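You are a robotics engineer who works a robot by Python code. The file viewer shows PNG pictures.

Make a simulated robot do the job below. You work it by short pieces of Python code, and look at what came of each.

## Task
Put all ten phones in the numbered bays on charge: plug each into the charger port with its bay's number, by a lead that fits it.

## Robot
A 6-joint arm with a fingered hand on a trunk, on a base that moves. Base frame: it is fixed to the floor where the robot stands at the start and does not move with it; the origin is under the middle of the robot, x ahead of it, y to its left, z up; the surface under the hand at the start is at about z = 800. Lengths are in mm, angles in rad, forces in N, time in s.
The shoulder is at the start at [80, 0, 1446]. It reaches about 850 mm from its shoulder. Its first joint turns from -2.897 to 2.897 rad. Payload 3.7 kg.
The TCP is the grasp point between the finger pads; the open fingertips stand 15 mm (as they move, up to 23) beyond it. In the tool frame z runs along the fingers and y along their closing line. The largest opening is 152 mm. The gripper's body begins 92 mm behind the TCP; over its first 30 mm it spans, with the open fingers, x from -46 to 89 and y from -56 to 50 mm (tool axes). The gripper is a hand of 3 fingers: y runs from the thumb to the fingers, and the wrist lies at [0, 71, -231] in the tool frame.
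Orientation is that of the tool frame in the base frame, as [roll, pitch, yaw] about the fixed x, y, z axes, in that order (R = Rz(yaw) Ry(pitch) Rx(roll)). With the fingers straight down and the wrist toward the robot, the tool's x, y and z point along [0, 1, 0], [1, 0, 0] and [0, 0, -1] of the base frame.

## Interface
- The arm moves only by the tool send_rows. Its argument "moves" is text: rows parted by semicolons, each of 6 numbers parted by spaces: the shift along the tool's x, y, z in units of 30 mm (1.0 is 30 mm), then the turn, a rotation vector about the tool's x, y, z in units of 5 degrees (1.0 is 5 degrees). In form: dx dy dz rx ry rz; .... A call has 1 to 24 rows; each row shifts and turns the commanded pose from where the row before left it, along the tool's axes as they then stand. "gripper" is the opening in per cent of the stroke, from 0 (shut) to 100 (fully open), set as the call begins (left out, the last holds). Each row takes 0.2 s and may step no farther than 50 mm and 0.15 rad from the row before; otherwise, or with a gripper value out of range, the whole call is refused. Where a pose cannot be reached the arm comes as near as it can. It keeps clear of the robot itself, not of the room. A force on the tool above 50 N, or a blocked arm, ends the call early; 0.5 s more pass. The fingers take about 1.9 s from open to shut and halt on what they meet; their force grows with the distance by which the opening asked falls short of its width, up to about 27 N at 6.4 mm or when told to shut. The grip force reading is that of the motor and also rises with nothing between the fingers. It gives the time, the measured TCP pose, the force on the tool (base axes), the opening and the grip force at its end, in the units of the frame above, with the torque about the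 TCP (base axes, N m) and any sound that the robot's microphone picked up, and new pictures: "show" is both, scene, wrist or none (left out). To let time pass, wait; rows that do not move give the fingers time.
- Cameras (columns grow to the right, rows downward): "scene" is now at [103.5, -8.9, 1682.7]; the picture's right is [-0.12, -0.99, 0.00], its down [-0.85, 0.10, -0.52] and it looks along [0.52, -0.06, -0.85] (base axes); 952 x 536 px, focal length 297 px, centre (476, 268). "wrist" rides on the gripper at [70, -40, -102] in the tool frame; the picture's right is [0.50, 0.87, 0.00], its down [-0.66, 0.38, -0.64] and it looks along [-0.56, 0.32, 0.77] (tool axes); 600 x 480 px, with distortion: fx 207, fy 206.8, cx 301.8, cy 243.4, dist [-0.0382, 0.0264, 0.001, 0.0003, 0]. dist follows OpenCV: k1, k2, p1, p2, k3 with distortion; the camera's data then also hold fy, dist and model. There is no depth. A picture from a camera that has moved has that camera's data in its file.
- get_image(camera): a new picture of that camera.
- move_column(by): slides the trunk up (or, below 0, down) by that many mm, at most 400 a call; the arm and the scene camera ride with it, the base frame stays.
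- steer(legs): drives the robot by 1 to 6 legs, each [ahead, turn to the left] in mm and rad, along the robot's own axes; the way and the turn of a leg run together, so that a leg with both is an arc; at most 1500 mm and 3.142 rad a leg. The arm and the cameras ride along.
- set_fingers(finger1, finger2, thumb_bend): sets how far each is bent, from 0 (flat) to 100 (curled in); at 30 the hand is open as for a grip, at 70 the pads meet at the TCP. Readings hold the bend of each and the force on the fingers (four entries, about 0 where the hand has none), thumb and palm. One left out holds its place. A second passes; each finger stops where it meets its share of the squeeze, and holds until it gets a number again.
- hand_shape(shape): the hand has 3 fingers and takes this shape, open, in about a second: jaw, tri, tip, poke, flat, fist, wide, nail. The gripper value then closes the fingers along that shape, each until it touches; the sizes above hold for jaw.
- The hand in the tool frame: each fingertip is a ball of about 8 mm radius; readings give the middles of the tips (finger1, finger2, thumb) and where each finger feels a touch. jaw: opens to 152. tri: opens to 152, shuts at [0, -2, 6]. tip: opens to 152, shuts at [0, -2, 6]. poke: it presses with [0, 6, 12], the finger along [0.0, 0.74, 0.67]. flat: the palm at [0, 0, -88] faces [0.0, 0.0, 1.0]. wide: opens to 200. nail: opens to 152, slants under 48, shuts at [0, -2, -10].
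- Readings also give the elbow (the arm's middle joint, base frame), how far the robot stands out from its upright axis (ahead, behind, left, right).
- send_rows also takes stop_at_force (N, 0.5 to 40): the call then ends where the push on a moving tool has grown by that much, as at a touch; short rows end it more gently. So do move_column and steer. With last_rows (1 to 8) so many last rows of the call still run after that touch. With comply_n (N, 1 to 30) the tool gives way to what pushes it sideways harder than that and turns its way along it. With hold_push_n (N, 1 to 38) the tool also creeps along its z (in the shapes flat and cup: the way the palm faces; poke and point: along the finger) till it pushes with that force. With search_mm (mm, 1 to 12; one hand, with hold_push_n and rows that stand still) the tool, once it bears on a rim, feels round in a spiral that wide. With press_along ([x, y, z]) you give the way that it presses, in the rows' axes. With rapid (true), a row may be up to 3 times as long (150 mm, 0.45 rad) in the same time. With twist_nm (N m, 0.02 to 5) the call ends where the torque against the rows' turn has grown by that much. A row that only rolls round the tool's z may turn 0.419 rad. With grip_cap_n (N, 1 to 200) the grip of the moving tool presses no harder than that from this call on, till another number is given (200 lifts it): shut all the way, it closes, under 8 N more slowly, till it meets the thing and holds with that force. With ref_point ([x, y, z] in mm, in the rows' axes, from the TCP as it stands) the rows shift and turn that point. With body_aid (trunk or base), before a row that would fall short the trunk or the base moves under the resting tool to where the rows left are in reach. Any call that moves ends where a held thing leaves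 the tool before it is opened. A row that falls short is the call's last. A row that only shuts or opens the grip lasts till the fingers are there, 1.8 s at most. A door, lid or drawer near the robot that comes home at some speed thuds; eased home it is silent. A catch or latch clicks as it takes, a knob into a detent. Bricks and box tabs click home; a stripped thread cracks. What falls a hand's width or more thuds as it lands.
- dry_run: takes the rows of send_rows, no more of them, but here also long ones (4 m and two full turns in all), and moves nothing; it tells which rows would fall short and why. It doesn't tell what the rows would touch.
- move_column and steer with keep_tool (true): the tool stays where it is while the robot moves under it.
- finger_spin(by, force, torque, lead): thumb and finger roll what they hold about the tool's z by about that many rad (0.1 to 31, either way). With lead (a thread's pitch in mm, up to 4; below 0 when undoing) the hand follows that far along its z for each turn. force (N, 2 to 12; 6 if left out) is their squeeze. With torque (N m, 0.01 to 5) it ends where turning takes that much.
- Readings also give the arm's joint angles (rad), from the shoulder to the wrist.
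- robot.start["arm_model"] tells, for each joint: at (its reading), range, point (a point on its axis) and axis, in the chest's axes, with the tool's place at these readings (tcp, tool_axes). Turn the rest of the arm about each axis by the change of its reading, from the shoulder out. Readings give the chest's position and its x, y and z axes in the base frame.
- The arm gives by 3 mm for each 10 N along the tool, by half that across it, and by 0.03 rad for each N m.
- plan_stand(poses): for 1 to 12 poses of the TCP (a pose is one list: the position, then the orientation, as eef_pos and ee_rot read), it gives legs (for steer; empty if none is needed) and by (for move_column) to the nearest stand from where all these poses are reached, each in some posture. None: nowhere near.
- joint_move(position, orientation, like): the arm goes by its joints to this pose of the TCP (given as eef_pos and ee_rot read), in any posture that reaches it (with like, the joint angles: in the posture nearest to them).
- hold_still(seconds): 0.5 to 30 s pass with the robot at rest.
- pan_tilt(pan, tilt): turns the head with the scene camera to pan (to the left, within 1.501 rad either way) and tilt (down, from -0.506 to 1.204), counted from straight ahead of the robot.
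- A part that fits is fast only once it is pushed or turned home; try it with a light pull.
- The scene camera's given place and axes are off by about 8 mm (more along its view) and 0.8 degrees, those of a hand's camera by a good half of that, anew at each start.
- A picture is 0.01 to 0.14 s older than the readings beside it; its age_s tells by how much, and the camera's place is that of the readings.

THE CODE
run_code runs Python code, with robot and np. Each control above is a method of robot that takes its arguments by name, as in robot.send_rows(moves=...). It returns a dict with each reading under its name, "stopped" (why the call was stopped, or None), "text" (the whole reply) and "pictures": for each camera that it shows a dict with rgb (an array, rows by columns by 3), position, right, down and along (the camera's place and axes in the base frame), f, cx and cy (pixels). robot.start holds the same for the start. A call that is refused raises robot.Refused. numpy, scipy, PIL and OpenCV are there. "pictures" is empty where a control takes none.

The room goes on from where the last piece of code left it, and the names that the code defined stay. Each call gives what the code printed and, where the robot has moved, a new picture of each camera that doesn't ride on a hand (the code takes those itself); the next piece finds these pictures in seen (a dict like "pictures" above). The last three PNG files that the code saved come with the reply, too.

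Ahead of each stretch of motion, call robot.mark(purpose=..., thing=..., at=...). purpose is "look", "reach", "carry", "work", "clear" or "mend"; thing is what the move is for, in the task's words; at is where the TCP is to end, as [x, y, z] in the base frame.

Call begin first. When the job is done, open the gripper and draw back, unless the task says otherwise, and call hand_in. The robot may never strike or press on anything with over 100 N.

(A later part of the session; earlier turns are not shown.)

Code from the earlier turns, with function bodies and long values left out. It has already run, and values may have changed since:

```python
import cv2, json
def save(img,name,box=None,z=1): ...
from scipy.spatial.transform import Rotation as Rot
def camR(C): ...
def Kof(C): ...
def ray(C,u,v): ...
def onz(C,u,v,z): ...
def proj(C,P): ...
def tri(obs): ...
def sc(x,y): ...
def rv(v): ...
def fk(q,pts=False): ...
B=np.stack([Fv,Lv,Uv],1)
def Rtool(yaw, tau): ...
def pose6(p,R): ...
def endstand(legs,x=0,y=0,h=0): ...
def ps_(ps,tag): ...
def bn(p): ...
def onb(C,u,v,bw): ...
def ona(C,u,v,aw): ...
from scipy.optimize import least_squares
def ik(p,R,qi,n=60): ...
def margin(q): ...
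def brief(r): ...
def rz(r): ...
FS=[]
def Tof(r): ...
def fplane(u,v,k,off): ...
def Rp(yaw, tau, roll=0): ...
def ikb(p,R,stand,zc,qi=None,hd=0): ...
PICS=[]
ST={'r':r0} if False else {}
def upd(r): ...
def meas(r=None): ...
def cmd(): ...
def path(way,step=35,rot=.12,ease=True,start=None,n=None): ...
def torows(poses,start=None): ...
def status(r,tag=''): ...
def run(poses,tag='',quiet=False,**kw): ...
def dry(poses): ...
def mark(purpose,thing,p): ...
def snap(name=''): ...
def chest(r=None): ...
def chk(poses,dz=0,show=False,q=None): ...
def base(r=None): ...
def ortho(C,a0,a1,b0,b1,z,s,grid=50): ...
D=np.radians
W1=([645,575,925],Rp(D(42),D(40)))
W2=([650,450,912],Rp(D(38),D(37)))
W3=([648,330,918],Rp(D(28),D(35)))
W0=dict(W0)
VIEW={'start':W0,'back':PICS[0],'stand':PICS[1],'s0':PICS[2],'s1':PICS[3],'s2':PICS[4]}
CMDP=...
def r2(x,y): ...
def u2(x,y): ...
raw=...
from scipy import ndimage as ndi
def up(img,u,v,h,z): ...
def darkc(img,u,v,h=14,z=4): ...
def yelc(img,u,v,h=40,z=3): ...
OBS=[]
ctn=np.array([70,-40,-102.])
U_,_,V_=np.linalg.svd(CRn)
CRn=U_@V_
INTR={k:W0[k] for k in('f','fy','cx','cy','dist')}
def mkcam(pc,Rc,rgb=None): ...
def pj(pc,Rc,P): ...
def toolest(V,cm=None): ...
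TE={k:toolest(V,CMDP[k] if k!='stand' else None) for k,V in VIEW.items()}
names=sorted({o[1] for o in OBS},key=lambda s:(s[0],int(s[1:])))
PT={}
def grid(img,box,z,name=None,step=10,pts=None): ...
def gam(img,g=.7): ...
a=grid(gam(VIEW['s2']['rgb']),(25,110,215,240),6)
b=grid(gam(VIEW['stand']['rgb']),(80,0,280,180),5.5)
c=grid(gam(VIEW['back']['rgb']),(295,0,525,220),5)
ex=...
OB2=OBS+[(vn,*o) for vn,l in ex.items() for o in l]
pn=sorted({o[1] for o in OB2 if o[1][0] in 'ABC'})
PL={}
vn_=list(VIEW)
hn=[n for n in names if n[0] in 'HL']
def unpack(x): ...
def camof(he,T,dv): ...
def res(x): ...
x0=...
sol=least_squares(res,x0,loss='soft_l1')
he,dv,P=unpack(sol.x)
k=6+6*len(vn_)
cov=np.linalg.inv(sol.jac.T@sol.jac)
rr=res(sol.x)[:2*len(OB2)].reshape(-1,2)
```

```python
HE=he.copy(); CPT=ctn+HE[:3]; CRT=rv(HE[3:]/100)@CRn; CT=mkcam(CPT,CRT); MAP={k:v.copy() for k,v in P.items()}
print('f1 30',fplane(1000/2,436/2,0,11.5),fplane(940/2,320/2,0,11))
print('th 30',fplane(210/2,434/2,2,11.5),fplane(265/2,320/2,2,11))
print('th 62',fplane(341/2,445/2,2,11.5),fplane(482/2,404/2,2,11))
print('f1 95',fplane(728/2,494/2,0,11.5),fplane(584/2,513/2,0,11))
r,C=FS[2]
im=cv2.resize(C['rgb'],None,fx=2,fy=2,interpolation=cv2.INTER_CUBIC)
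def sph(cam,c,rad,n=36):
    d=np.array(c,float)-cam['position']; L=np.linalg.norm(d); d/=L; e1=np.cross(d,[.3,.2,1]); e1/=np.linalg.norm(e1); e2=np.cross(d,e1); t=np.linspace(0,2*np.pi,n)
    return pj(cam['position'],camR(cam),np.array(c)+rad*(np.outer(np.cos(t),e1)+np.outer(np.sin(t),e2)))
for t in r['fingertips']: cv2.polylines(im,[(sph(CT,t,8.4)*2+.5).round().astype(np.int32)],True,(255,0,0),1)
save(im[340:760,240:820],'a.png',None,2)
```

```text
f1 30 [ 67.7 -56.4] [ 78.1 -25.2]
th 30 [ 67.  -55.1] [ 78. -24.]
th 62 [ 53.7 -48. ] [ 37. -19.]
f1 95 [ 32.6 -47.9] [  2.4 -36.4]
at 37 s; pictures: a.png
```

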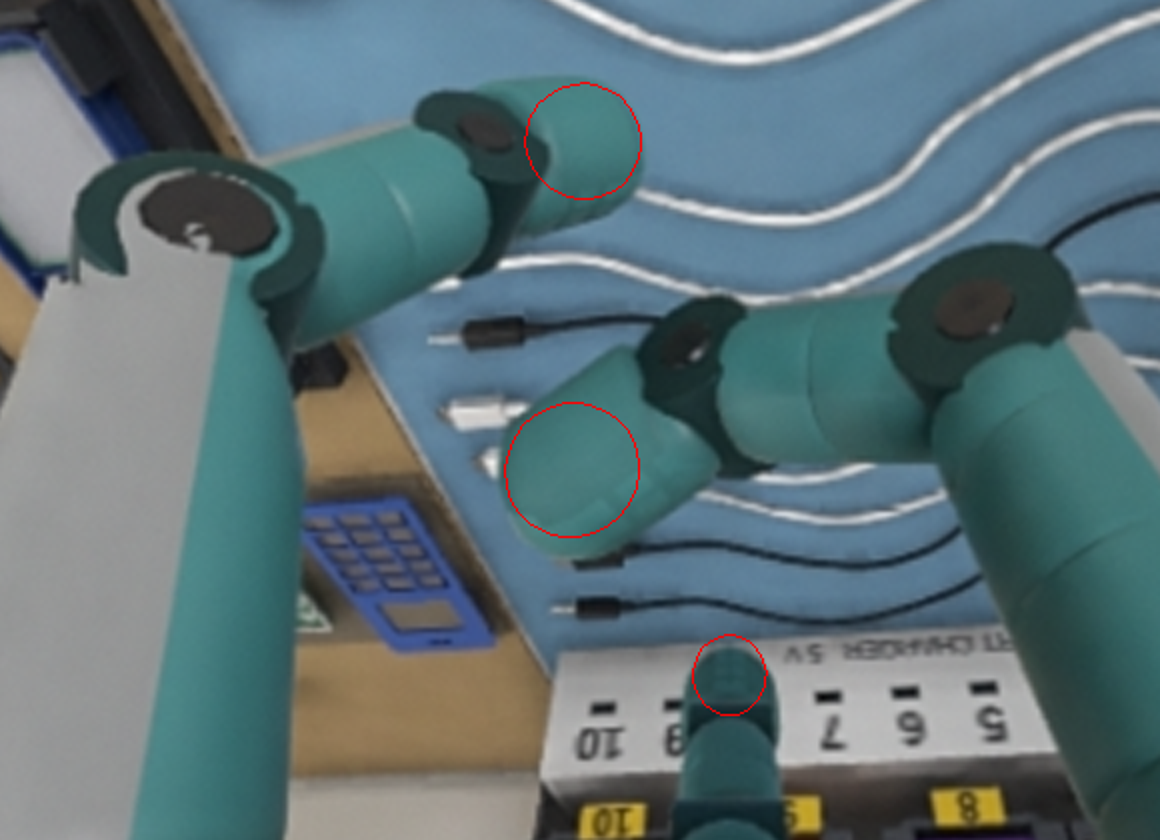

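```python
CAMS={v:mkcam(*camof(HE,TE[v],dv[i]),VIEW[v]['rgb']) for i,v in enumerate(vn_)}
CAMS['start']['rgb']=FS[2][1]['rgb']
DIM={'A':np.array([24,16,8,12,12,4.5]),'C':np.array([21,13,6.5,7,8.4,2.6]),'B':np.array([18,9,8,9,2.2,2.2])}
RND={'A':(.8,.4),'C':(.8,.6),'B':(1.0,.9)}
# plug frame: origin = middle of the body's front face, x forward
def parts(kind,dim):
    L,Wd,H,l,w,h=dim; r1,r2_=RND[kind]
    return [(np.array([-L/2,0,0]),np.array([L,Wd,H])/2,r1),(np.array([l/2-1,0,0]),np.array([l+2,w,h])/2,r2_),(np.array([-L-4,0,0]),np.array([9,5.5,5.5])/2,1.5)]
SG=np.array([[i,j,k] for i in(-1,1) for j in(-1,1) for k in(-1,1)],float)
def hit(o,X,c,hs,shr=0.):   # ray o->X (local): entry parameter, inf where it misses
    d=X-o; d=np.where(np.abs(d)<1e-9,1e-9,d); t1=(c-(hs-shr)-o)/d; t2=(c+(hs-shr)-o)/d
    tn=np.minimum(t1,t2).max(1); tf=np.maximum(t1,t2).min(1); return np.where(tn<tf,tn,np.inf)
def edgeset(cam,kind,dim,p,R,ds=1.2,inner=False):
    o=R.T@(cam['position']-p); PP=parts(kind,dim); E=[]
    for pi in (0,1):
        c,hs,rr=PP[pi]
        for ax in range(3):
            j,k=[a for a in range(3) if a!=ax]
            for sj in(-1,1):
                for sk in(-1,1):
                    vj=sj*(o[j]-c[j])>hs[j]; vk=sk*(o[k]-c[k])>hs[k]
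                    if vj==vk: continue
                    n=max(1,int(2*(hs[ax]-rr-.5)/ds))
                    for t in (np.linspace(-1,1,n+2)[1:-1]): E.append((pi,ax,j,k,sj,sk,t))
    E=np.array(E); X,N=edgepts(cam,kind,dim,p,R,E,True); keep=np.ones(len(E),bool); over=np.zeros(len(E),bool)
    for qi,(c,hs,rr) in enumerate(PP):
        tt=np.minimum(hit(o,X+N*.9,c,hs),hit(o,X-N*.3,c,hs)); m=(E[:,0]!=qi)&np.isfinite(tt)
        if qi==1: over|=m&(hit(o,X,c,hs)>1); keep&=~(m&(hit(o,X,c,hs)<=1))
        else: keep&=~m
    if not inner: keep&=~over
    return E[keep]
def edgepts(cam,kind,dim,p,R,E,local=False):
    o=R.T@(cam['position']-p); PP=parts(kind,dim); n=len(E); I=np.arange(n)
    pi,ax,j,k=[E[:,i].astype(int) for i in range(4)]
    c=np.array([q[0] for q in PP])[pi]; rr=np.array([q[2] for q in PP])[pi]; hs=np.array([q[1] for q in PP])[pi]-rr[:,None]
    S=np.zeros((n,3)); S[I,ax]=E[:,6]; S[I,j]=E[:,4]; S[I,k]=E[:,5]; X=c+S*hs
    T=np.zeros((n,3)); T[I,ax]=1; N=np.cross(T,X-o); N/=np.linalg.norm(N,axis=1)[:,None]; S[I,ax]=0; N*=np.sign((N*S).sum(1))[:,None]
    X=X+N*rr[:,None]
    if local: return X,N
    Rc=camR(cam); uv=pj(cam['position'],Rc,p+X@R.T); tv=pj(cam['position'],Rc,p+(X+T*.3)@R.T)-uv; nv=pj(cam['position'],Rc,p+(X+N*.3)@R.T)-uv
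    nn=np.stack([-tv[:,1],tv[:,0]],1); nn/=np.linalg.norm(nn,axis=1)[:,None]; nn*=np.sign((nn*nv).sum(1))[:,None]
    return uv,nn
def samp(img,uv):
    return np.stack([ndi.map_coordinates(img[...,c].astype(float),[uv[...,1],uv[...,0]],order=3,mode='nearest') for c in range(3)],-1)
def isblue(c): return (c[...,2]>c[...,0]*1.15+2)&(c[...,2]>c[...,1]*1.04)
def isteal(c): return (c[...,1]>c[...,0]*1.25+4)&(c[...,1]>=c[...,2]*.93)
def findedges(cam,uv,nn,rng,mode='mat'):
    ts=np.arange(-rng-1.5,rng+1.51,.25); pr=samp(cam['rgb'],uv[:,None]+nn[:,None]*ts[None,:,None])
    g=np.linalg.norm(pr[:,4:]-pr[:,:-4],axis=2); tc=ts[2:-2]; n=len(uv); off=np.zeros(n); w=np.zeros(n)
    for i in range(n):
        if not(3<uv[i,0]<596 and 3<uv[i,1]<476): continue
        best=None
        for m in range(4,len(tc)-4):
            if g[i,m]>=g[i,m-1] and g[i,m]>g[i,m+1] and g[i,m]>9:
                co=pr[i,min(m+2+6,len(ts)-1)]; ci=pr[i,max(m+2-6,0)]
                if isteal(co) or isteal(ci): continue
                if mode=='mat' and (not isblue(co) or (ci[2]/max(ci[0],1)>.9*co[2]/max(co[0],1))): continue
                sc_=g[i,m]**.5*np.exp(-.5*(tc[m]/rng)**2)
                if best is None or sc_>best[0]: best=(sc_,m)
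        if best:
            m=best[1]; a_,b_,c_=g[i,m-1:m+2]; off[i]=tc[m]+.25*.5*(a_-c_)/(a_-2*b_+c_); w[i]=min(1,g[i,m]/30)
    return uv+nn*off[:,None],w
def Rz(y): return rv([0,0,y])
def drawplug(im,cam,kind,dim,p,R,box,z,col=(255,0,0)):
    E=edgeset(cam,kind,dim,p,R,ds=.8,inner=True); uv,_=edgepts(cam,kind,dim,p,R,E)
    for u,v in uv: cv2.circle(im,(int(round((u-box[0])*z)),int(round((v-box[1])*z))),1,col,-1)
def plugview(cam,kind,dim,p,R,h=32,z=5,g=.75):
    u,v=pj(cam['position'],camR(cam),p-R[:,0]*7)[0]; box=(int(u)-h,int(v)-h,int(u)+h,int(v)+h)
    im=grid(gam(cam['rgb'],g),box,z,step=20); drawplug(im,cam,kind,dim,p,R,box,z); return im
vis={}
for vn,l in ex.items():
    for o in l: vis.setdefault(o[0],[]).append(vn)
vis['A2'].remove('start'); vis['C3'].remove('start'); vis['C6'].remove('start'); vis['C7'].remove('start'); vis['A8'].remove('start')
for k_ in('A5','A6','A7'): pass
left=['A1','C2','A3','A4','A5','A6','A7','B8','A9']
PLG={}
for n in pn:
    y=D(89.3) if n in left else D(-90.7) if n!='B10' else 0.
    PLG[n]=np.r_[MAP[n][:2]+np.array([np.cos(y),np.sin(y)])*DIM[n[0]][0]/2,y]
ZT=801.
def ppose(n,x,dim,zt): return np.array([x[0],x[1],zt+dim[2]/2]),Rz(x[2])
for rng in (2.5,2,1.5,1.2):
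    M=[]
    for n in pn:
        for vn in vis[n]:
            cam=CAMS[vn]; p,R=ppose(n,PLG[n],DIM[n[0]],ZT); E=edgeset(cam,n[0],DIM[n[0]],p,R)
            uv,nn=edgepts(cam,n[0],DIM[n[0]],p,R,E); tg,w=findedges(cam,uv,nn,rng); m=w>0
            if m.sum(): M.append((n,vn,E[m],tg[m],nn[m],w[m]))
    d0=np.array([[24,16,8,12,12,4.5],[21,13,6.5,7,8.4,2.6],[18,9,8,9,2.2,2.2]])
    def rs(x):
        dm=dict(zip('ACB',x[:18].reshape(3,6))); zt=x[18]; pp=dict(zip(pn,x[19:19+3*len(pn)].reshape(-1,3))); sh=x[19+3*len(pn):].reshape(-1,2); out=[]
        for i,(n,vn,E,tg,nn,w) in enumerate(M):
            uv,_=edgepts(CAMS[vn],n[0],dm[n[0]],*ppose(n,pp[n],dm[n[0]],zt),E); out.append(((uv+sh[i]-tg)*nn).sum(1)*w/.4)
        out+=[(x[:18]-d0.ravel())/2,sh.ravel()/.3,[(pp[n][2]-PLG[n][2])/.2 for n in pn],np.concatenate([(pp[n][:2]-PLG[n][:2])/5 for n in pn])]
        return np.concatenate(out)
    x=np.r_[DIM['A'],DIM['C'],DIM['B'],ZT,np.concatenate([PLG[n] for n in pn]),np.zeros(2*len(M))]
    so=least_squares(rs,x,loss='soft_l1',max_nfev=6); x=so.x
    DIM=dict(zip('ACB',x[:18].reshape(3,6))); ZT=x[18]; PLG=dict(zip(pn,x[19:19+3*len(pn)].reshape(-1,3)))
    print(DIM,ZT,np.sqrt(np.mean(so.fun**2)))
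print({n:(v[:2].round(1).tolist(),round(np.degrees(v[2]),1)) for n,v in PLG.items()})
sel=[('A8','s2'),('C6','s2'),('A4','stand'),('A3','stand'),('B8','s0'),('B8','s1'),('A7','s0'),('C7','back')]
t=[plugview(CAMS[v],n[0],DIM[n[0]],*ppose(n,PLG[n],DIM[n[0]],ZT),h=40,z=4) for n,v in sel]
save(np.vstack([np.hstack(t[:4]),np.hstack(t[4:])]),'a.png')
```

```text
{'A': array([23.99, 15.99,  8.03, 11.99, 12.  ,  4.5 ]), 'C': array([20.99, 12.97,  6.51,  7.  ,  8.4 ,  2.6 ]), 'B': array([18.  ,  9.01,  8.03,  9.  ,  2.2 ,  2.2 ])} 801.1184660218341 2.932304152723285
{'A': array([23.84, 15.71,  7.93, 11.55, 11.81,  4.18]), 'C': array([20.84, 11.78,  6.23,  6.75,  8.18,  2.36]), 'B': array([18.  ,  8.87,  8.76,  8.98,  2.27,  2.3 ])} 802.6065877094884 2.25139875370242
{'A': array([23.77, 15.58,  8.11, 11.47, 11.68,  4.09]), 'C': array([21.  , 11.79,  6.24,  6.72,  8.15,  2.31]), 'B': array([18.04,  8.66,  8.65,  8.99,  2.26,  2.31])} 803.1737088543273 1.2923363641061056
{'A': array([23.92, 15.31,  7.81, 11.27, 11.45,  3.95]), 'C': array([21.69, 11.79,  5.86,  6.56,  7.97,  2.03]), 'B': array([18.13,  8.35,  8.39,  9.02,  2.16,  2.33])} 803.6798079987394 0.8922451513189349
{'A1': ([417.6, 618.9], np.float64(92.6)), 'A2': ([439.1, 241.5], np.float64(-91.4)), 'A3': ([479.6, 620.6], np.float64(90.5)), 'A4': ([509.6, 635.2], np.float64(90.4)), 'A5': ([543.7, 616.3], np.float64(88.6)), 'A6': ([580.5, 618.8], np.float64(95.1)), 'A7': ([619.4, 636.3], np.float64(86.8)), 'A8': ([649.3, 256.8], np.float64(-88.5)), 'A9': ([717.1, 623.5], np.float64(86.5)), 'B10': ([784.7, 693.6], np.float64(1.3)), 'B4': ([505.8, 257.1], np.float64(-91.4)), 'B8': ([652.5, 633.4], np.float64(88.9)), 'B9': ([696.3, 248.8], np.float64(-136.5)), 'C1': ([372.6, 241.2], np.float64(-98.2)), 'C2': ([450.7, 620.6], np.float64(83.9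)), 'C3': ([475.6, 241.2], np.float64(-91.2)), 'C5': ([546.9, 236.6], np.float64(-88.7)), 'C6': ([577.8, 239.9], np.float64(-90.5)), 'C7': ([607.4, 259.3], np.float64(-90.3))}
at 37 s; pictures: a.png
```

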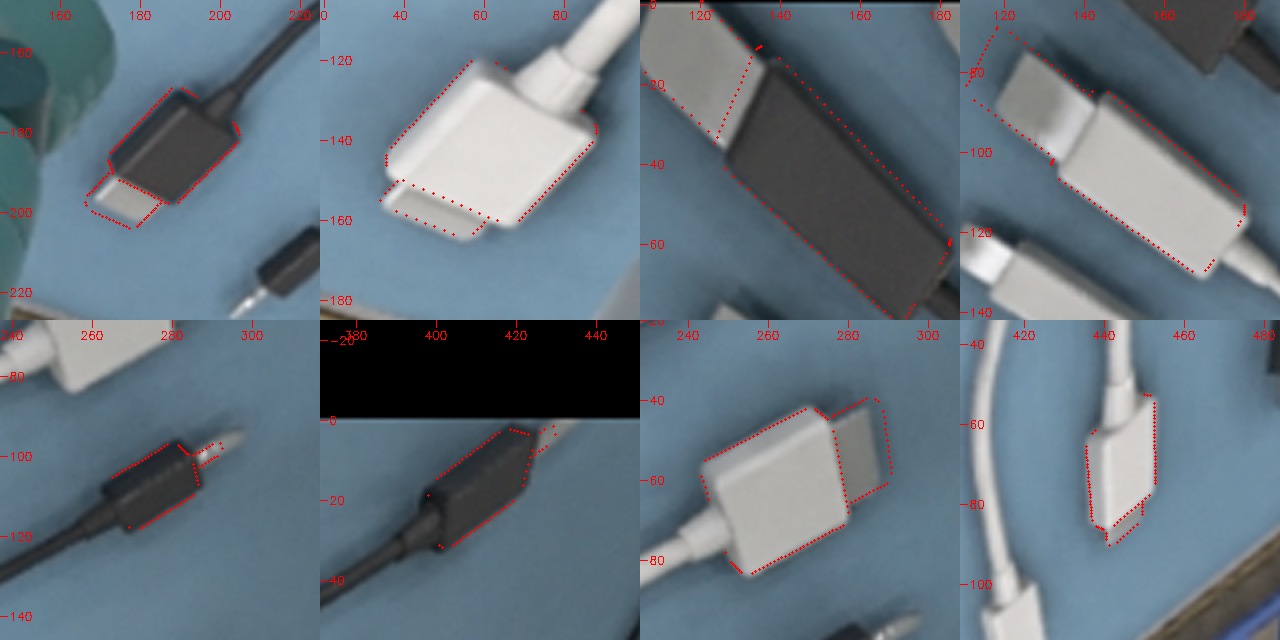

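```python
DIM={'A':np.array([23.5,15.4,7.8,9.5,11.6,4.1]),'C':np.array([21.3,11.8,6.0,6.6,8.1,2.3]),'B':np.array([18.5,8.4,8.2,11.5,2.4,2.4])}
TAU=D(26)
def pinchoff(kind): return np.array([0,((DIM[kind][1]/2+8.0)/.866)/2,6.])
def gpose(pin,yaw,kind,tau=None):
    R=Rp(yaw,TAU if tau is None else tau); return np.array(pin,float)-R@pinchoff(kind),R
def fingers(**k):
    r=upd(robot.set_fingers(**k)); print('fingers',r['stopped'],r['bend'],rz(r),r['finger forces']); return r
pin=np.array([649.3-.4-1.5,256.8+14.5,803.5+8.4+42]); G=gpose(pin,D(-82),'A')
ps=path([([640,300,900],Rp(D(-35),D(28))),G],rot=.135); c=chk(ps); print(len(ps),c[:2],c[2][-1],dry(ps))
print('lowest ok',chk([gpose(pin-[0,0,44],D(-82),'A')],q=c[2][-1]))
if c[1]<1e-3:
    mark('reach','charger plug of a black lead',G[0]-[0,0,42])
    fingers(finger1=60,finger2=60,thumb_bend=100)
    r=run(ps,'above'); brief(r); print(rz(r))
    C=snap('aboveA8'); save(C['rgb'],'a.png',None,2)
```

```text
16 (np.float64(0.028), np.float64(0.0)) [ 0.22  0.31  0.    1.24  0.23 -1.64  1.23] every row is in reach
lowest ok (np.float64(0.557), np.float64(0.0), array([[ 0.22,  0.35,  0.  ,  1.01,  0.23, -1.45,  1.19]]))
fingers None [59.0, 58.0, 74.0] [(28.5, 8.6), (29.6, 7.7), (-9.4, -11.6)] [0.0, 0.1, 0.1, 0.0, 0.1, 0.0]
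{"joints allow a turn about the tool's z of": [1.571, -4.363]}
above t 42.5 stop None p [646.17 282.03 854.9 ] err [ 0.27  0.06 -0.42] rerr [ 0.15  0.25 -0.1 ] F [ 0.96  0.27 -0.8 ] ff [0.1, 0.1, 0.1, 0.0, 0.0, 0.0] zc 1445.7
{'stopped': None, 't': 42.5, 'bend': [60.0, 60.0, 100.0], 'fingertips': [[22.6, 12.9, 6.3], [-24.1, 13.9, 6.1], [-0.4, 29.9, -40.6]], 'finger forces': [0.1, 0.1, 0.1, 0.0, 0.0, 0.0], 'gripper_width': 38.7, 'finger_force': 0.0, 'shape': 'fingers'}
[(26.0, 6.3), (27.8, 6.1), (-29.9, -40.6)]
at 42 s; pictures: scene, a.png
```

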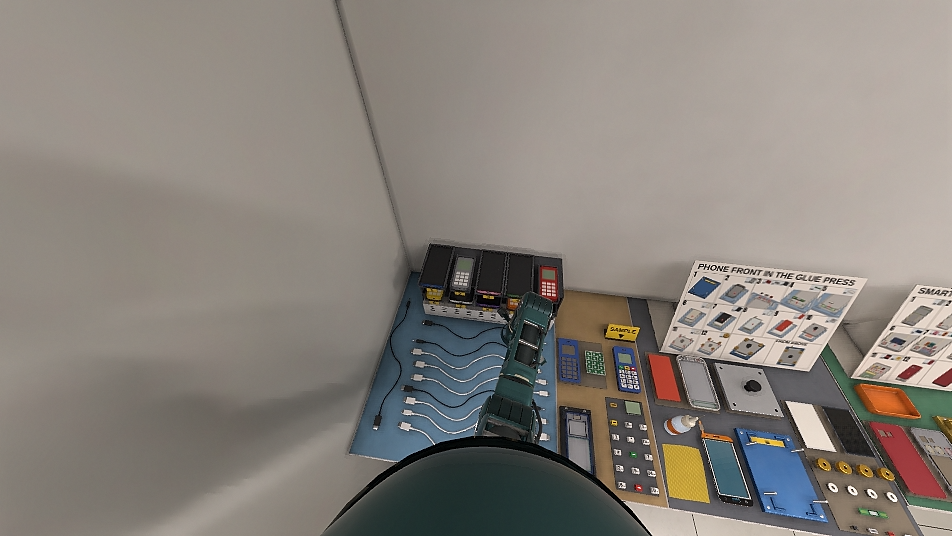

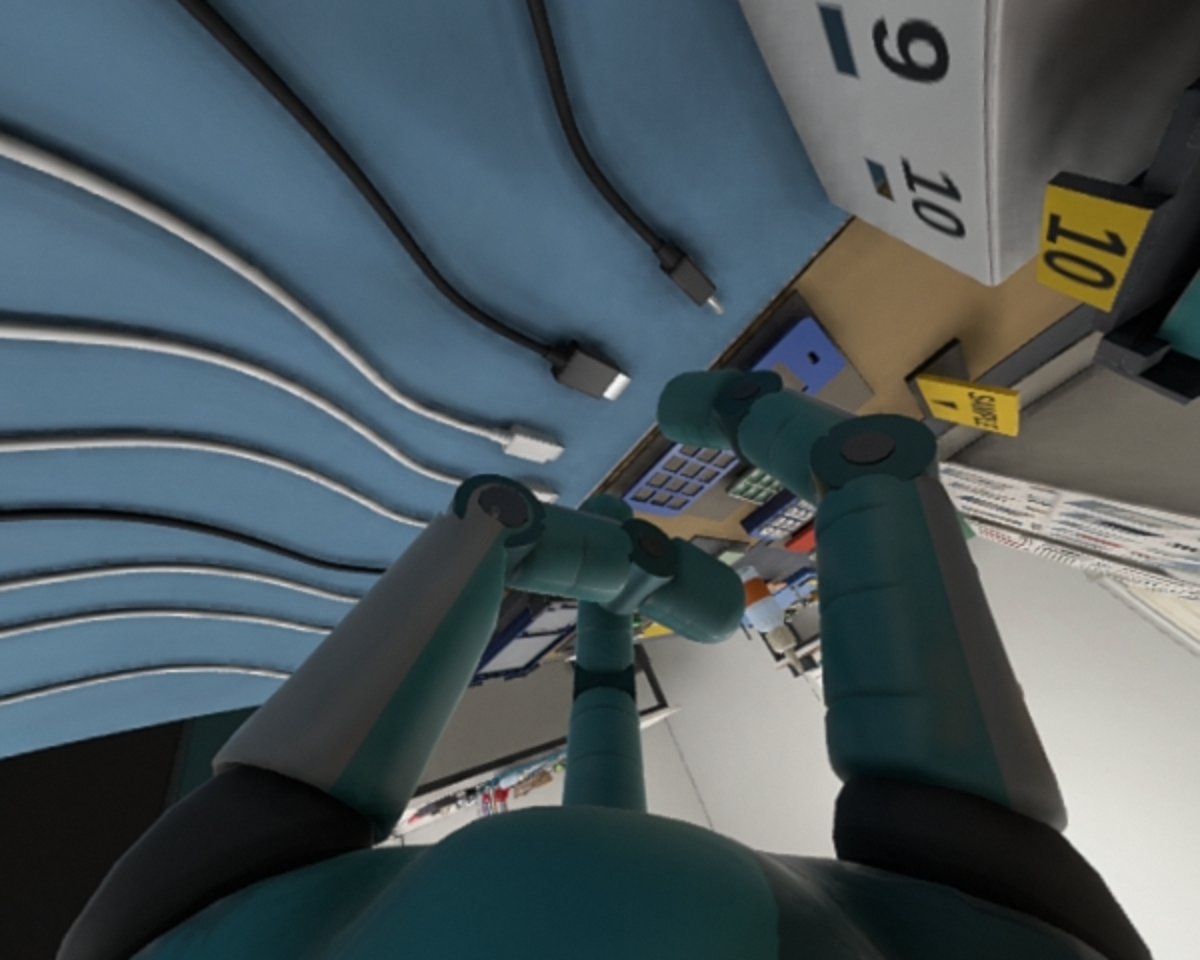

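```python
def wcam(C,cm=None):
    T=toolest(C,cm or C.get('cmd')); cam=mkcam(T[0]+T[1]@CPT,T[1]@CRT,C['rgb']); cam['T']=T; return cam
def snap(name=''):
    C=robot.get_image(camera='wrist')['pictures']['wrist']; C=dict(C); C['r']=ST['r']; C['name']=name; C['cmd']=cmd(); PICS.append(C); return C
def fitflat(cam,kind,x,zt=None,rngs=(4,3,2,1.5,1.2),mode='mat'):
    zt=ZT if zt is None else zt; dim=DIM[kind]; x=np.array(x,float); x0=x.copy()
    for rng in rngs:
        p,R=ppose(0,x,dim,zt); E=edgeset(cam,kind,dim,p,R,inner=False); uv,nn=edgepts(cam,kind,dim,p,R,E); tg,w=findedges(cam,uv,nn,rng,mode); m=w>0
        f=lambda y: np.r_[((edgepts(cam,kind,dim,*ppose(0,y,dim,zt),E[m])[0]-tg[m])*nn[m]).sum(1)*w[m]/.4,(y-x0)/[6,6,.2]]
        so=least_squares(f,x,loss='soft_l1',x_scale=[1,1,.05]); x=so.x
    return x,round(float(np.sqrt(np.mean(so.fun**2))),2),int(m.sum()),len(m)
C['cmd']=cmd(); cam=wcam(C); t=[]
PLG['B9'][2]=D(-90.7)
for n in ('A8','B9','C7'):
    x,e,a_,b_=fitflat(cam,n[0],PLG[n]); print(n,PLG[n][:2],x[:2],np.degrees(x[2]).round(1),e,a_,b_); t.append(plugview(cam,n[0],DIM[n[0]],*ppose(n,x,DIM[n[0]],ZT),h=28,z=7))
    if n=='A8': xa=x
save(np.hstack(t),'a.png')
print(pj(cam['position'],camR(cam),[MAP['P9'],MAP['P10']]),darkc(C['rgb'],419,20),darkc(C['rgb'],439,89))
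for uv in [u2(1048,184),u2(1152,211),u2(1110,311),u2(1036,281),u2(993,285),u2(830,202),u2(1100,338)]:
    rr=ray(cam,*uv); pc=cam['position']; print([ (pc+rr*(a-pc[0])/rr[0]).round(1) for a in (741,745)])
print(cam['position'])
```

```text
A8 [649.27 256.81] [649.09 258.62] -91.1 1.08 43 64
B9 [696.25 248.79] [696.66 246.75] -91.7 0.69 41 45
C7 [607.41 259.28] [606.72 258.63] -92.8 0.52 45 46
[[417.43  22.06]
 [438.36  90.29]] ((np.float64(418.63443396226415), np.float64(19.66384958071279)), np.float64(238.5)) ((np.float64(439.5362740141557), np.float64(89.3765166835187)), np.float64(123.625))
[array([741. , 280. , 885.8]), array([745. , 271.6, 881.4])]
[array([741. , 279.9, 899. ]), array([745. , 271.6, 896. ])]
[array([741. , 250.4, 898.9]), array([745. , 239.3, 895.8])]
[array([741. , 249.8, 885.3]), array([745. , 238.6, 880.9])]
[array([741. , 238.8, 875.1]), array([745. , 226.5, 869.7])]
[array([741. , 237.6, 816.5]), array([745. , 225.3, 805.6])]
[array([741. , 238. , 898.9]), array([745. , 225.7, 895.8])]
[699.18 367.02 931.21]
at 42 s; pictures: a.png
```

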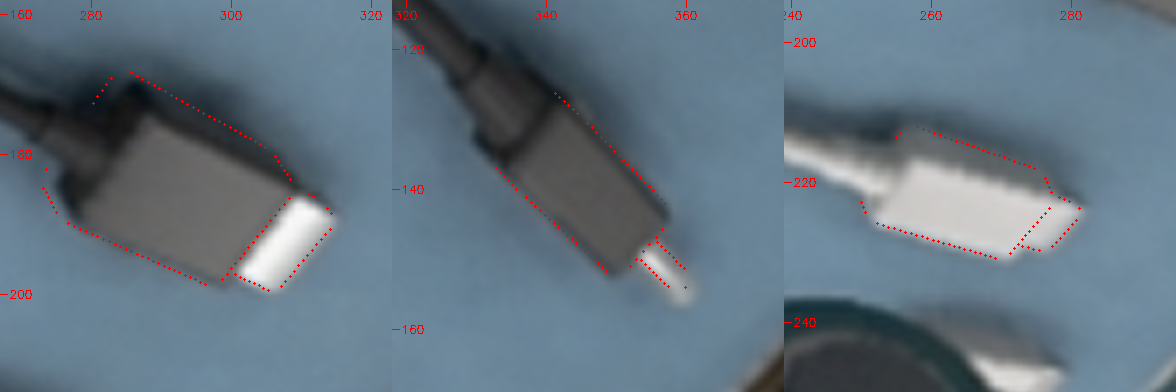

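```python
def line(p0,R,offs): return [(np.array(p0,float)+np.array(o,float),R) for o in offs]
pin=np.array([649.2-1.5,271.7,810.2]); G=gpose(pin,D(-82),'A')
hs=[38,30,22,15,10,7,5.5]+list(np.arange(4.6,-4.1,-.7))
mark('reach','charger plug of a black lead',G[0])
r=run(line(*G,[(0,0,h) for h in hs]),'down',stop_at_force=2.5); print(r['text'])
p,R=meas(r); print([ (p+R@np.array(t)).round(1) for t in r['fingertips']])
C=snap('touchA8'); save(gam(C['rgb']),'a.png',(200,130,460,340),4)
```

```text
down t 47.4 stop stopped in row 20: the force on the tool changed by as much as was asked; the commanded pose now lies on the row's line, as far along as the tool got p [648.   282.26 809.8 ] err [0. 0. 0.] rerr [0. 0. 0.] F [-0.03 -0.36  1.1 ] ff [0.0, 0.0, 0.0, 0.0, 0.0, 0.0] zc 1445.7
t: 47.4
eef_pos: [619.6, -340.1, 809.8]
ee_rot: [2.689, 0.002, -0.772]
contact_force: [-0.3, -0.2, 1.1]
torque: [-0.02, -0.01, -0.03]
gripper_width: 39.3
finger_force: 0.0
shape: fingers
bend: [60.0, 61.0, 100.0]
finger forces: [0.0, 0.0, 0.0, 0.0, 0.0, 0.0]
fingertips: [[24.0, 14.1, 5.7], [-23.0, 13.3, 5.2], [-0.4, 29.9, -40.6]]
joint angles: [0.222, 0.37, 0.0, 0.979, 0.234, -1.438, 1.187]
elbow: [536.0, -91.0, 1138.4]
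joints allow a turn about the tool's z of: [1.571, -0.873]
trunk travel left (down, up): [-807.0, 33.0]
robot x, y, heading: [417.9, 112.0, -0.89]
stands out: [562.0, 268.0, 304.0, 304.0]
chest position: [418.4, 109.7, 1445.7]
chest axes: [[0.6262, -0.7796, -0.0001], [0.7796, 0.6262, 0.0], [0.0, -0.0001, 1.0]]
head pan, tilt: [0.098, 0.902]
stopped in row 20: the force on the tool changed by as much as was asked; the commanded pose now lies on the row's line, as far along as the tool got
[array([673.9, 270.6, 810.8]), array([627.2, 264.9, 811. ]), array([649. , 273.2, 859.4])]
at 47 s; pictures: scene, a.png
```

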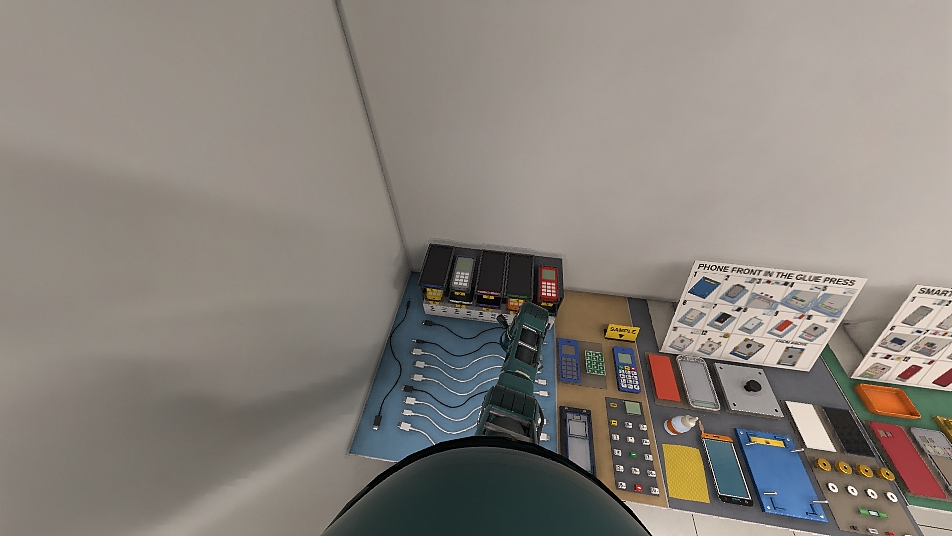

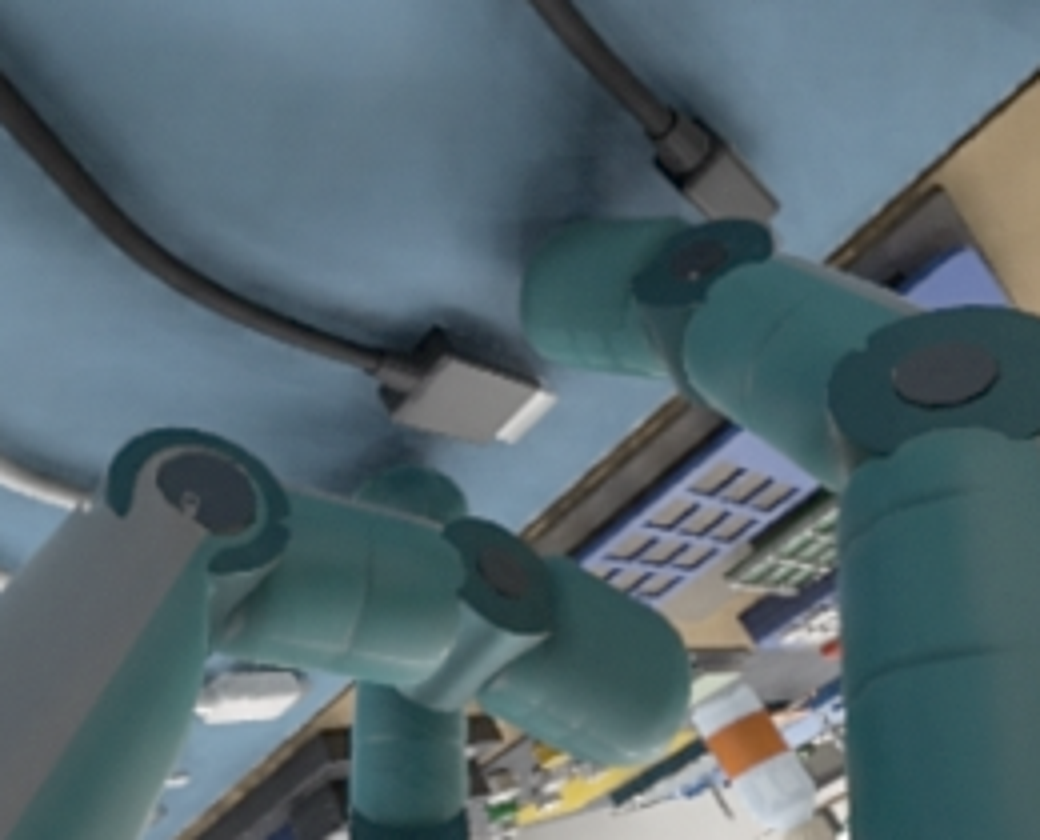

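```python
Ct=C
mark('reach','charger plug of a black lead',meas()[0])
r=fingers(finger1=70,finger2=70); print(r['text'])
C=snap('closedA8'); save(gam(C['rgb']),'a.png',(250,160,410,290),7)
```

```text
fingers None [64.0, 64.0, 100.0] [(15.6, 11.2), (15.5, 11.0), (-29.9, -40.6)] [9.7, 9.5, 0.1, 0.0, 0.0, 0.0]
t: 48.4
eef_pos: [620.1, -340.8, 818.4]
ee_rot: [2.68, -0.005, -0.775]
contact_force: [-0.8, 0.9, 13.7]
mean force: [-0.17, 0.51, 7.24]
torque: [-0.13, 0.11, -0.04]
gripper_width: 42.1
finger_force: 9.2
shape: fingers
bend: [64.0, 64.0, 100.0]
finger forces: [9.7, 9.5, 0.1, 0.0, 0.0, 0.0]
fingertips: [[13.2, 8.4, 11.2], [-13.6, 7.5, 11.0], [-0.4, 29.9, -40.6]]
touch: [[12.3, 5.3, 17.6], [-12.7, 6.2, 17.0], -]
joint angles: [0.218, 0.363, 0.0, 1.007, 0.227, -1.45, 1.196]
elbow: [535.7, -89.1, 1141.6]
trunk travel left (down, up): [-807.0, 33.0]
robot x, y, heading: [417.9, 112.0, -0.89]
stands out: [562.0, 268.0, 304.0, 304.0]
chest position: [417.3, 113.2, 1445.4]
chest axes: [[0.6263, -0.7796, 0.0017], [0.7796, 0.6263, -0.0005], [-0.0006, 0.0017, 1.0]]
head pan, tilt: [0.098, 0.902]
at 48 s; pictures: scene, a.png
```

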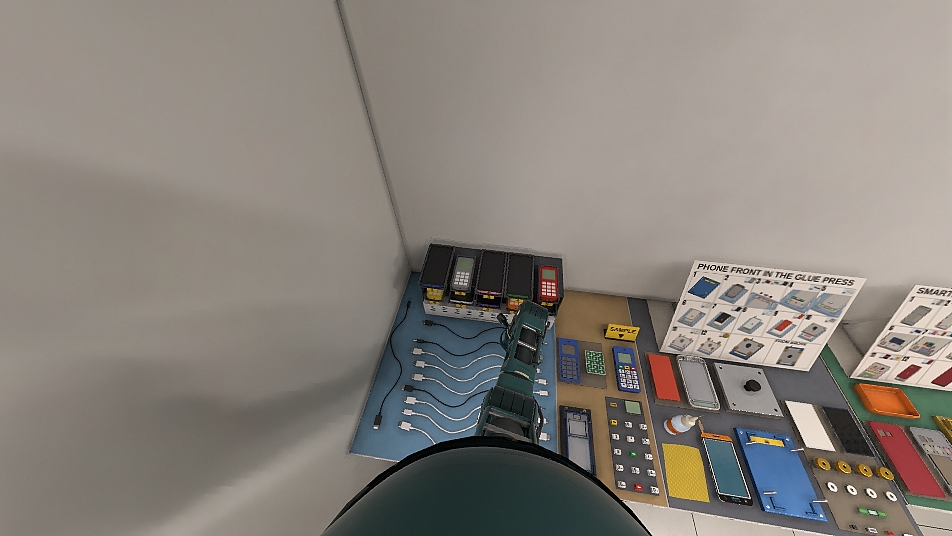

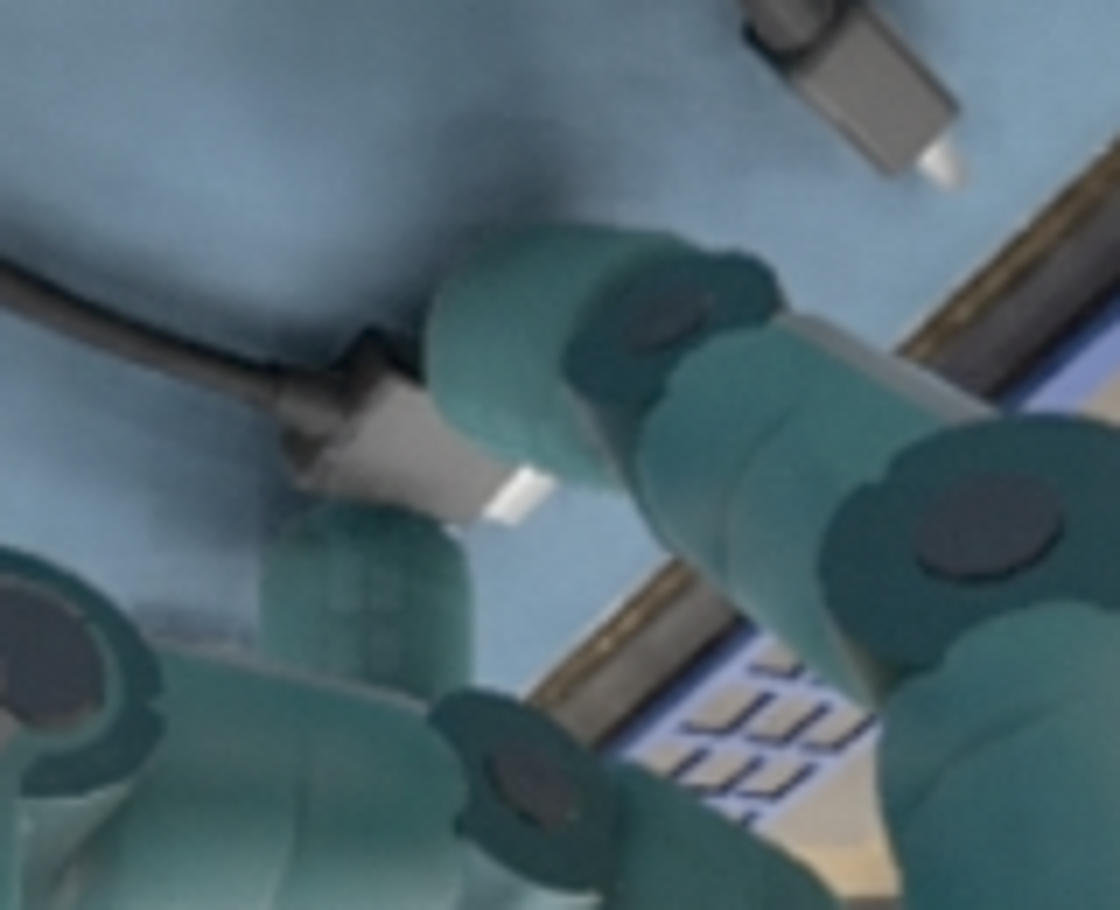

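```python
Cc=C
p,R=cmd()
mark('carry','charger plug of a black lead',p+[0,0,25])
r=run(line(p,R,[(0,0,h) for h in (2,4,6,8,10,13,17,21,25)]),'lift'); brief(r); print(r.get('touch'))
C=snap('liftA8')
def tipsim(C,box=(250,160,410,290),z=5):
    im=grid(gam(C['rgb']),box,z)
    for t in C['r']['fingertips']: cv2.polylines(im,[((sph(CT,t,8.4)-box[:2])*z).round().astype(np.int32)],True,(255,0,0),1)
    return im
save(np.hstack([tipsim(Cc),tipsim(C)]),'a.png')
```

```text
{"joints allow a turn about the tool's z of": [1.571, -1.571]}
lift t 50.7 stop None p [646.46 281.42 835.7 ] err [-1.53 -0.84  0.9 ] rerr [-0.03 -0.18 -0.06] F [-0.71  0.55  0.6 ] ff [0.0, 0.0, 0.1, 0.1, 0.0, 0.0] zc 1445.7
{'stopped': None, 't': 50.7, 'bend': [69.0, 68.0, 100.0], 'fingertips': [[6.4, 4.4, 9.4], [-6.3, 4.0, 9.4], [-0.5, 29.4, -41.1]], 'finger forces': [0.0, 0.0, 0.1, 0.1, 0.0, 0.0], 'gripper_width': 42.1, 'finger_force': 0.0, 'shape': 'fingers'}
None
at 51 s; pictures: scene, a.png
```

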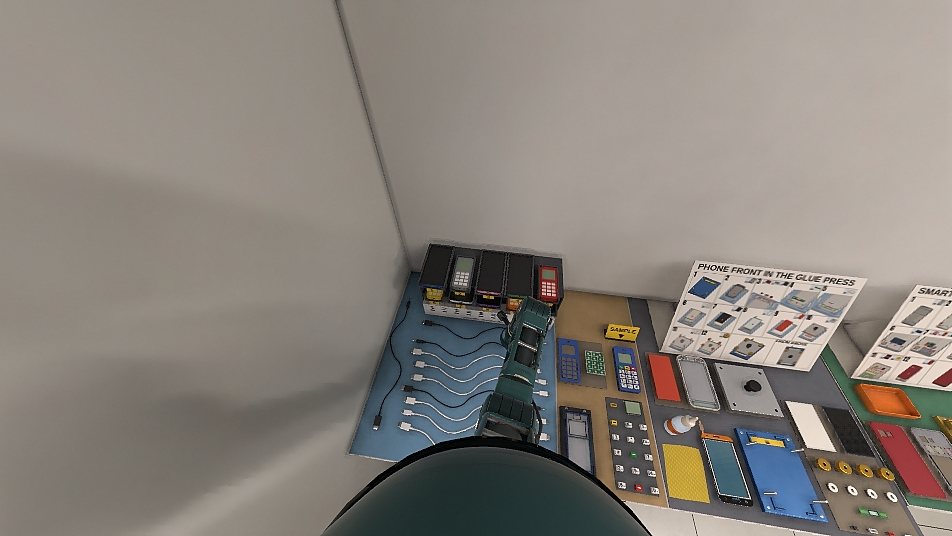

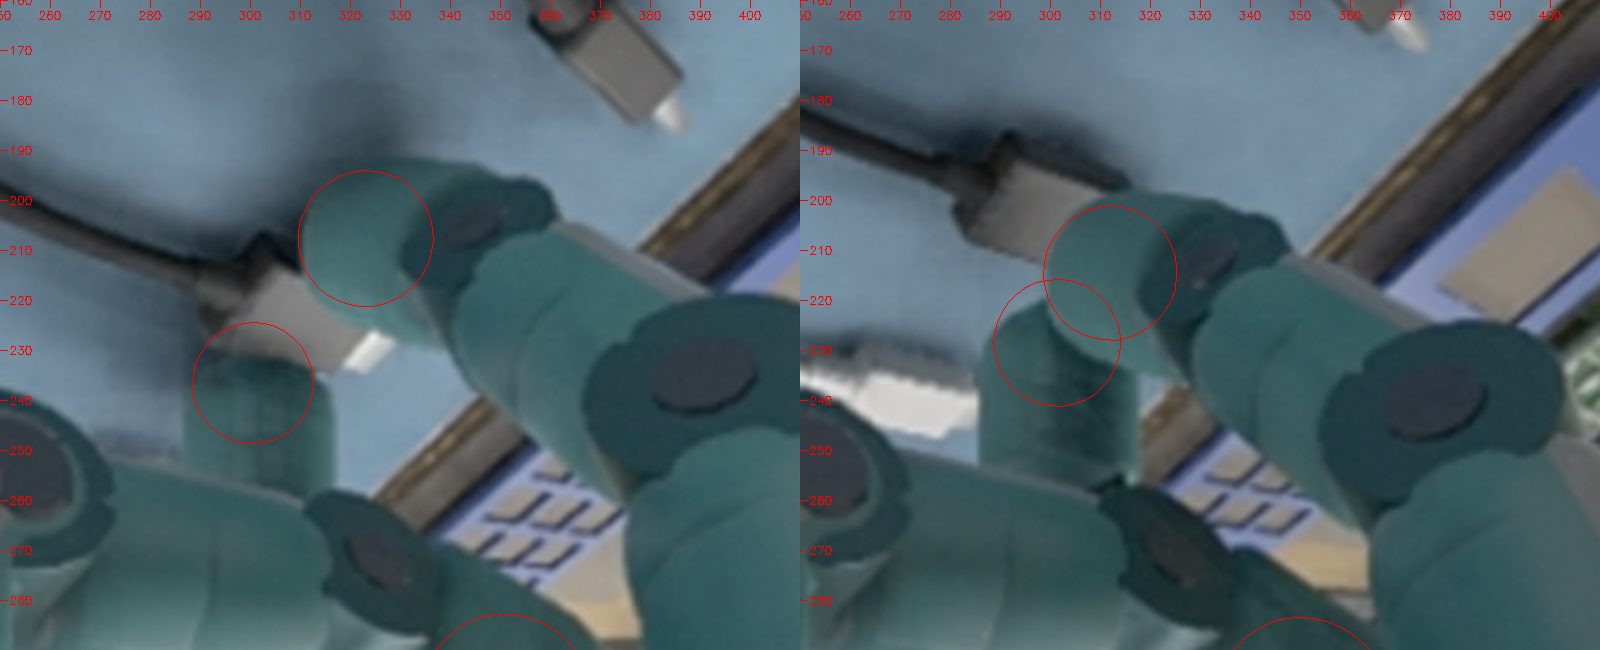

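```python
Cl=C; t=[]
for C_ in (Ct,Cc,Cl):
    T=toolest(C_); cam=mkcam(T[0]+T[1]@CPT,T[1]@CRT,C_['rgb'])
    x,e,a_,b_=fitflat(cam,'A',xa); p,R=ppose(0,x,DIM['A'],ZT)
    print(C_['name'],T[0],x[:2],np.degrees(x[2]).round(1),e,a_,b_,'tips in plug frame',[ (R.T@(T[0]+T[1]@np.array(tt)-p)).round(1) for tt in C_['r']['fingertips'][:2]])
    t.append(plugview(cam,'A',DIM['A'],p,R,h=32,z=7))
save(np.hstack(t),'a.png')
V=VIEW['s1']; im=cv2.resize(gam(V['rgb']),None,fx=3,fy=3,interpolation=cv2.INTER_CUBIC)
for tt in V['r']['fingertips']: cv2.polylines(im,[(sph(CT,tt,8.4)*3+1).round().astype(np.int32)],True,(255,0,0),1)
save(im[330:1050,260:1580],'b.png')
save(gam(Ct['rgb']),'c.png',None,2)
```

```text
touchA8 [648.14 282.1  810.17] [649.81 259.63] -93.3 0.93 34 60 tips in plug frame [array([-12.2,  23.6,   3.6]), array([ -3.9, -22.7,   3.8])]
closedA8 [648.52 282.59 817.58] [648.61 258.45] -93.5 1.05 23 61 tips in plug frame [array([-14.4,  13.9,   3.8]), array([-10. , -12.6,   3.4])]
liftA8 [646.42 281.83 835.5 ] [648.96 258.34] -88.6 0.3 19 62 tips in plug frame [array([-16.3,   5.3,  21.4]), array([-15.2,  -7.3,  21.2])]
at 51 s; pictures: a.png, b.png, c.png
```

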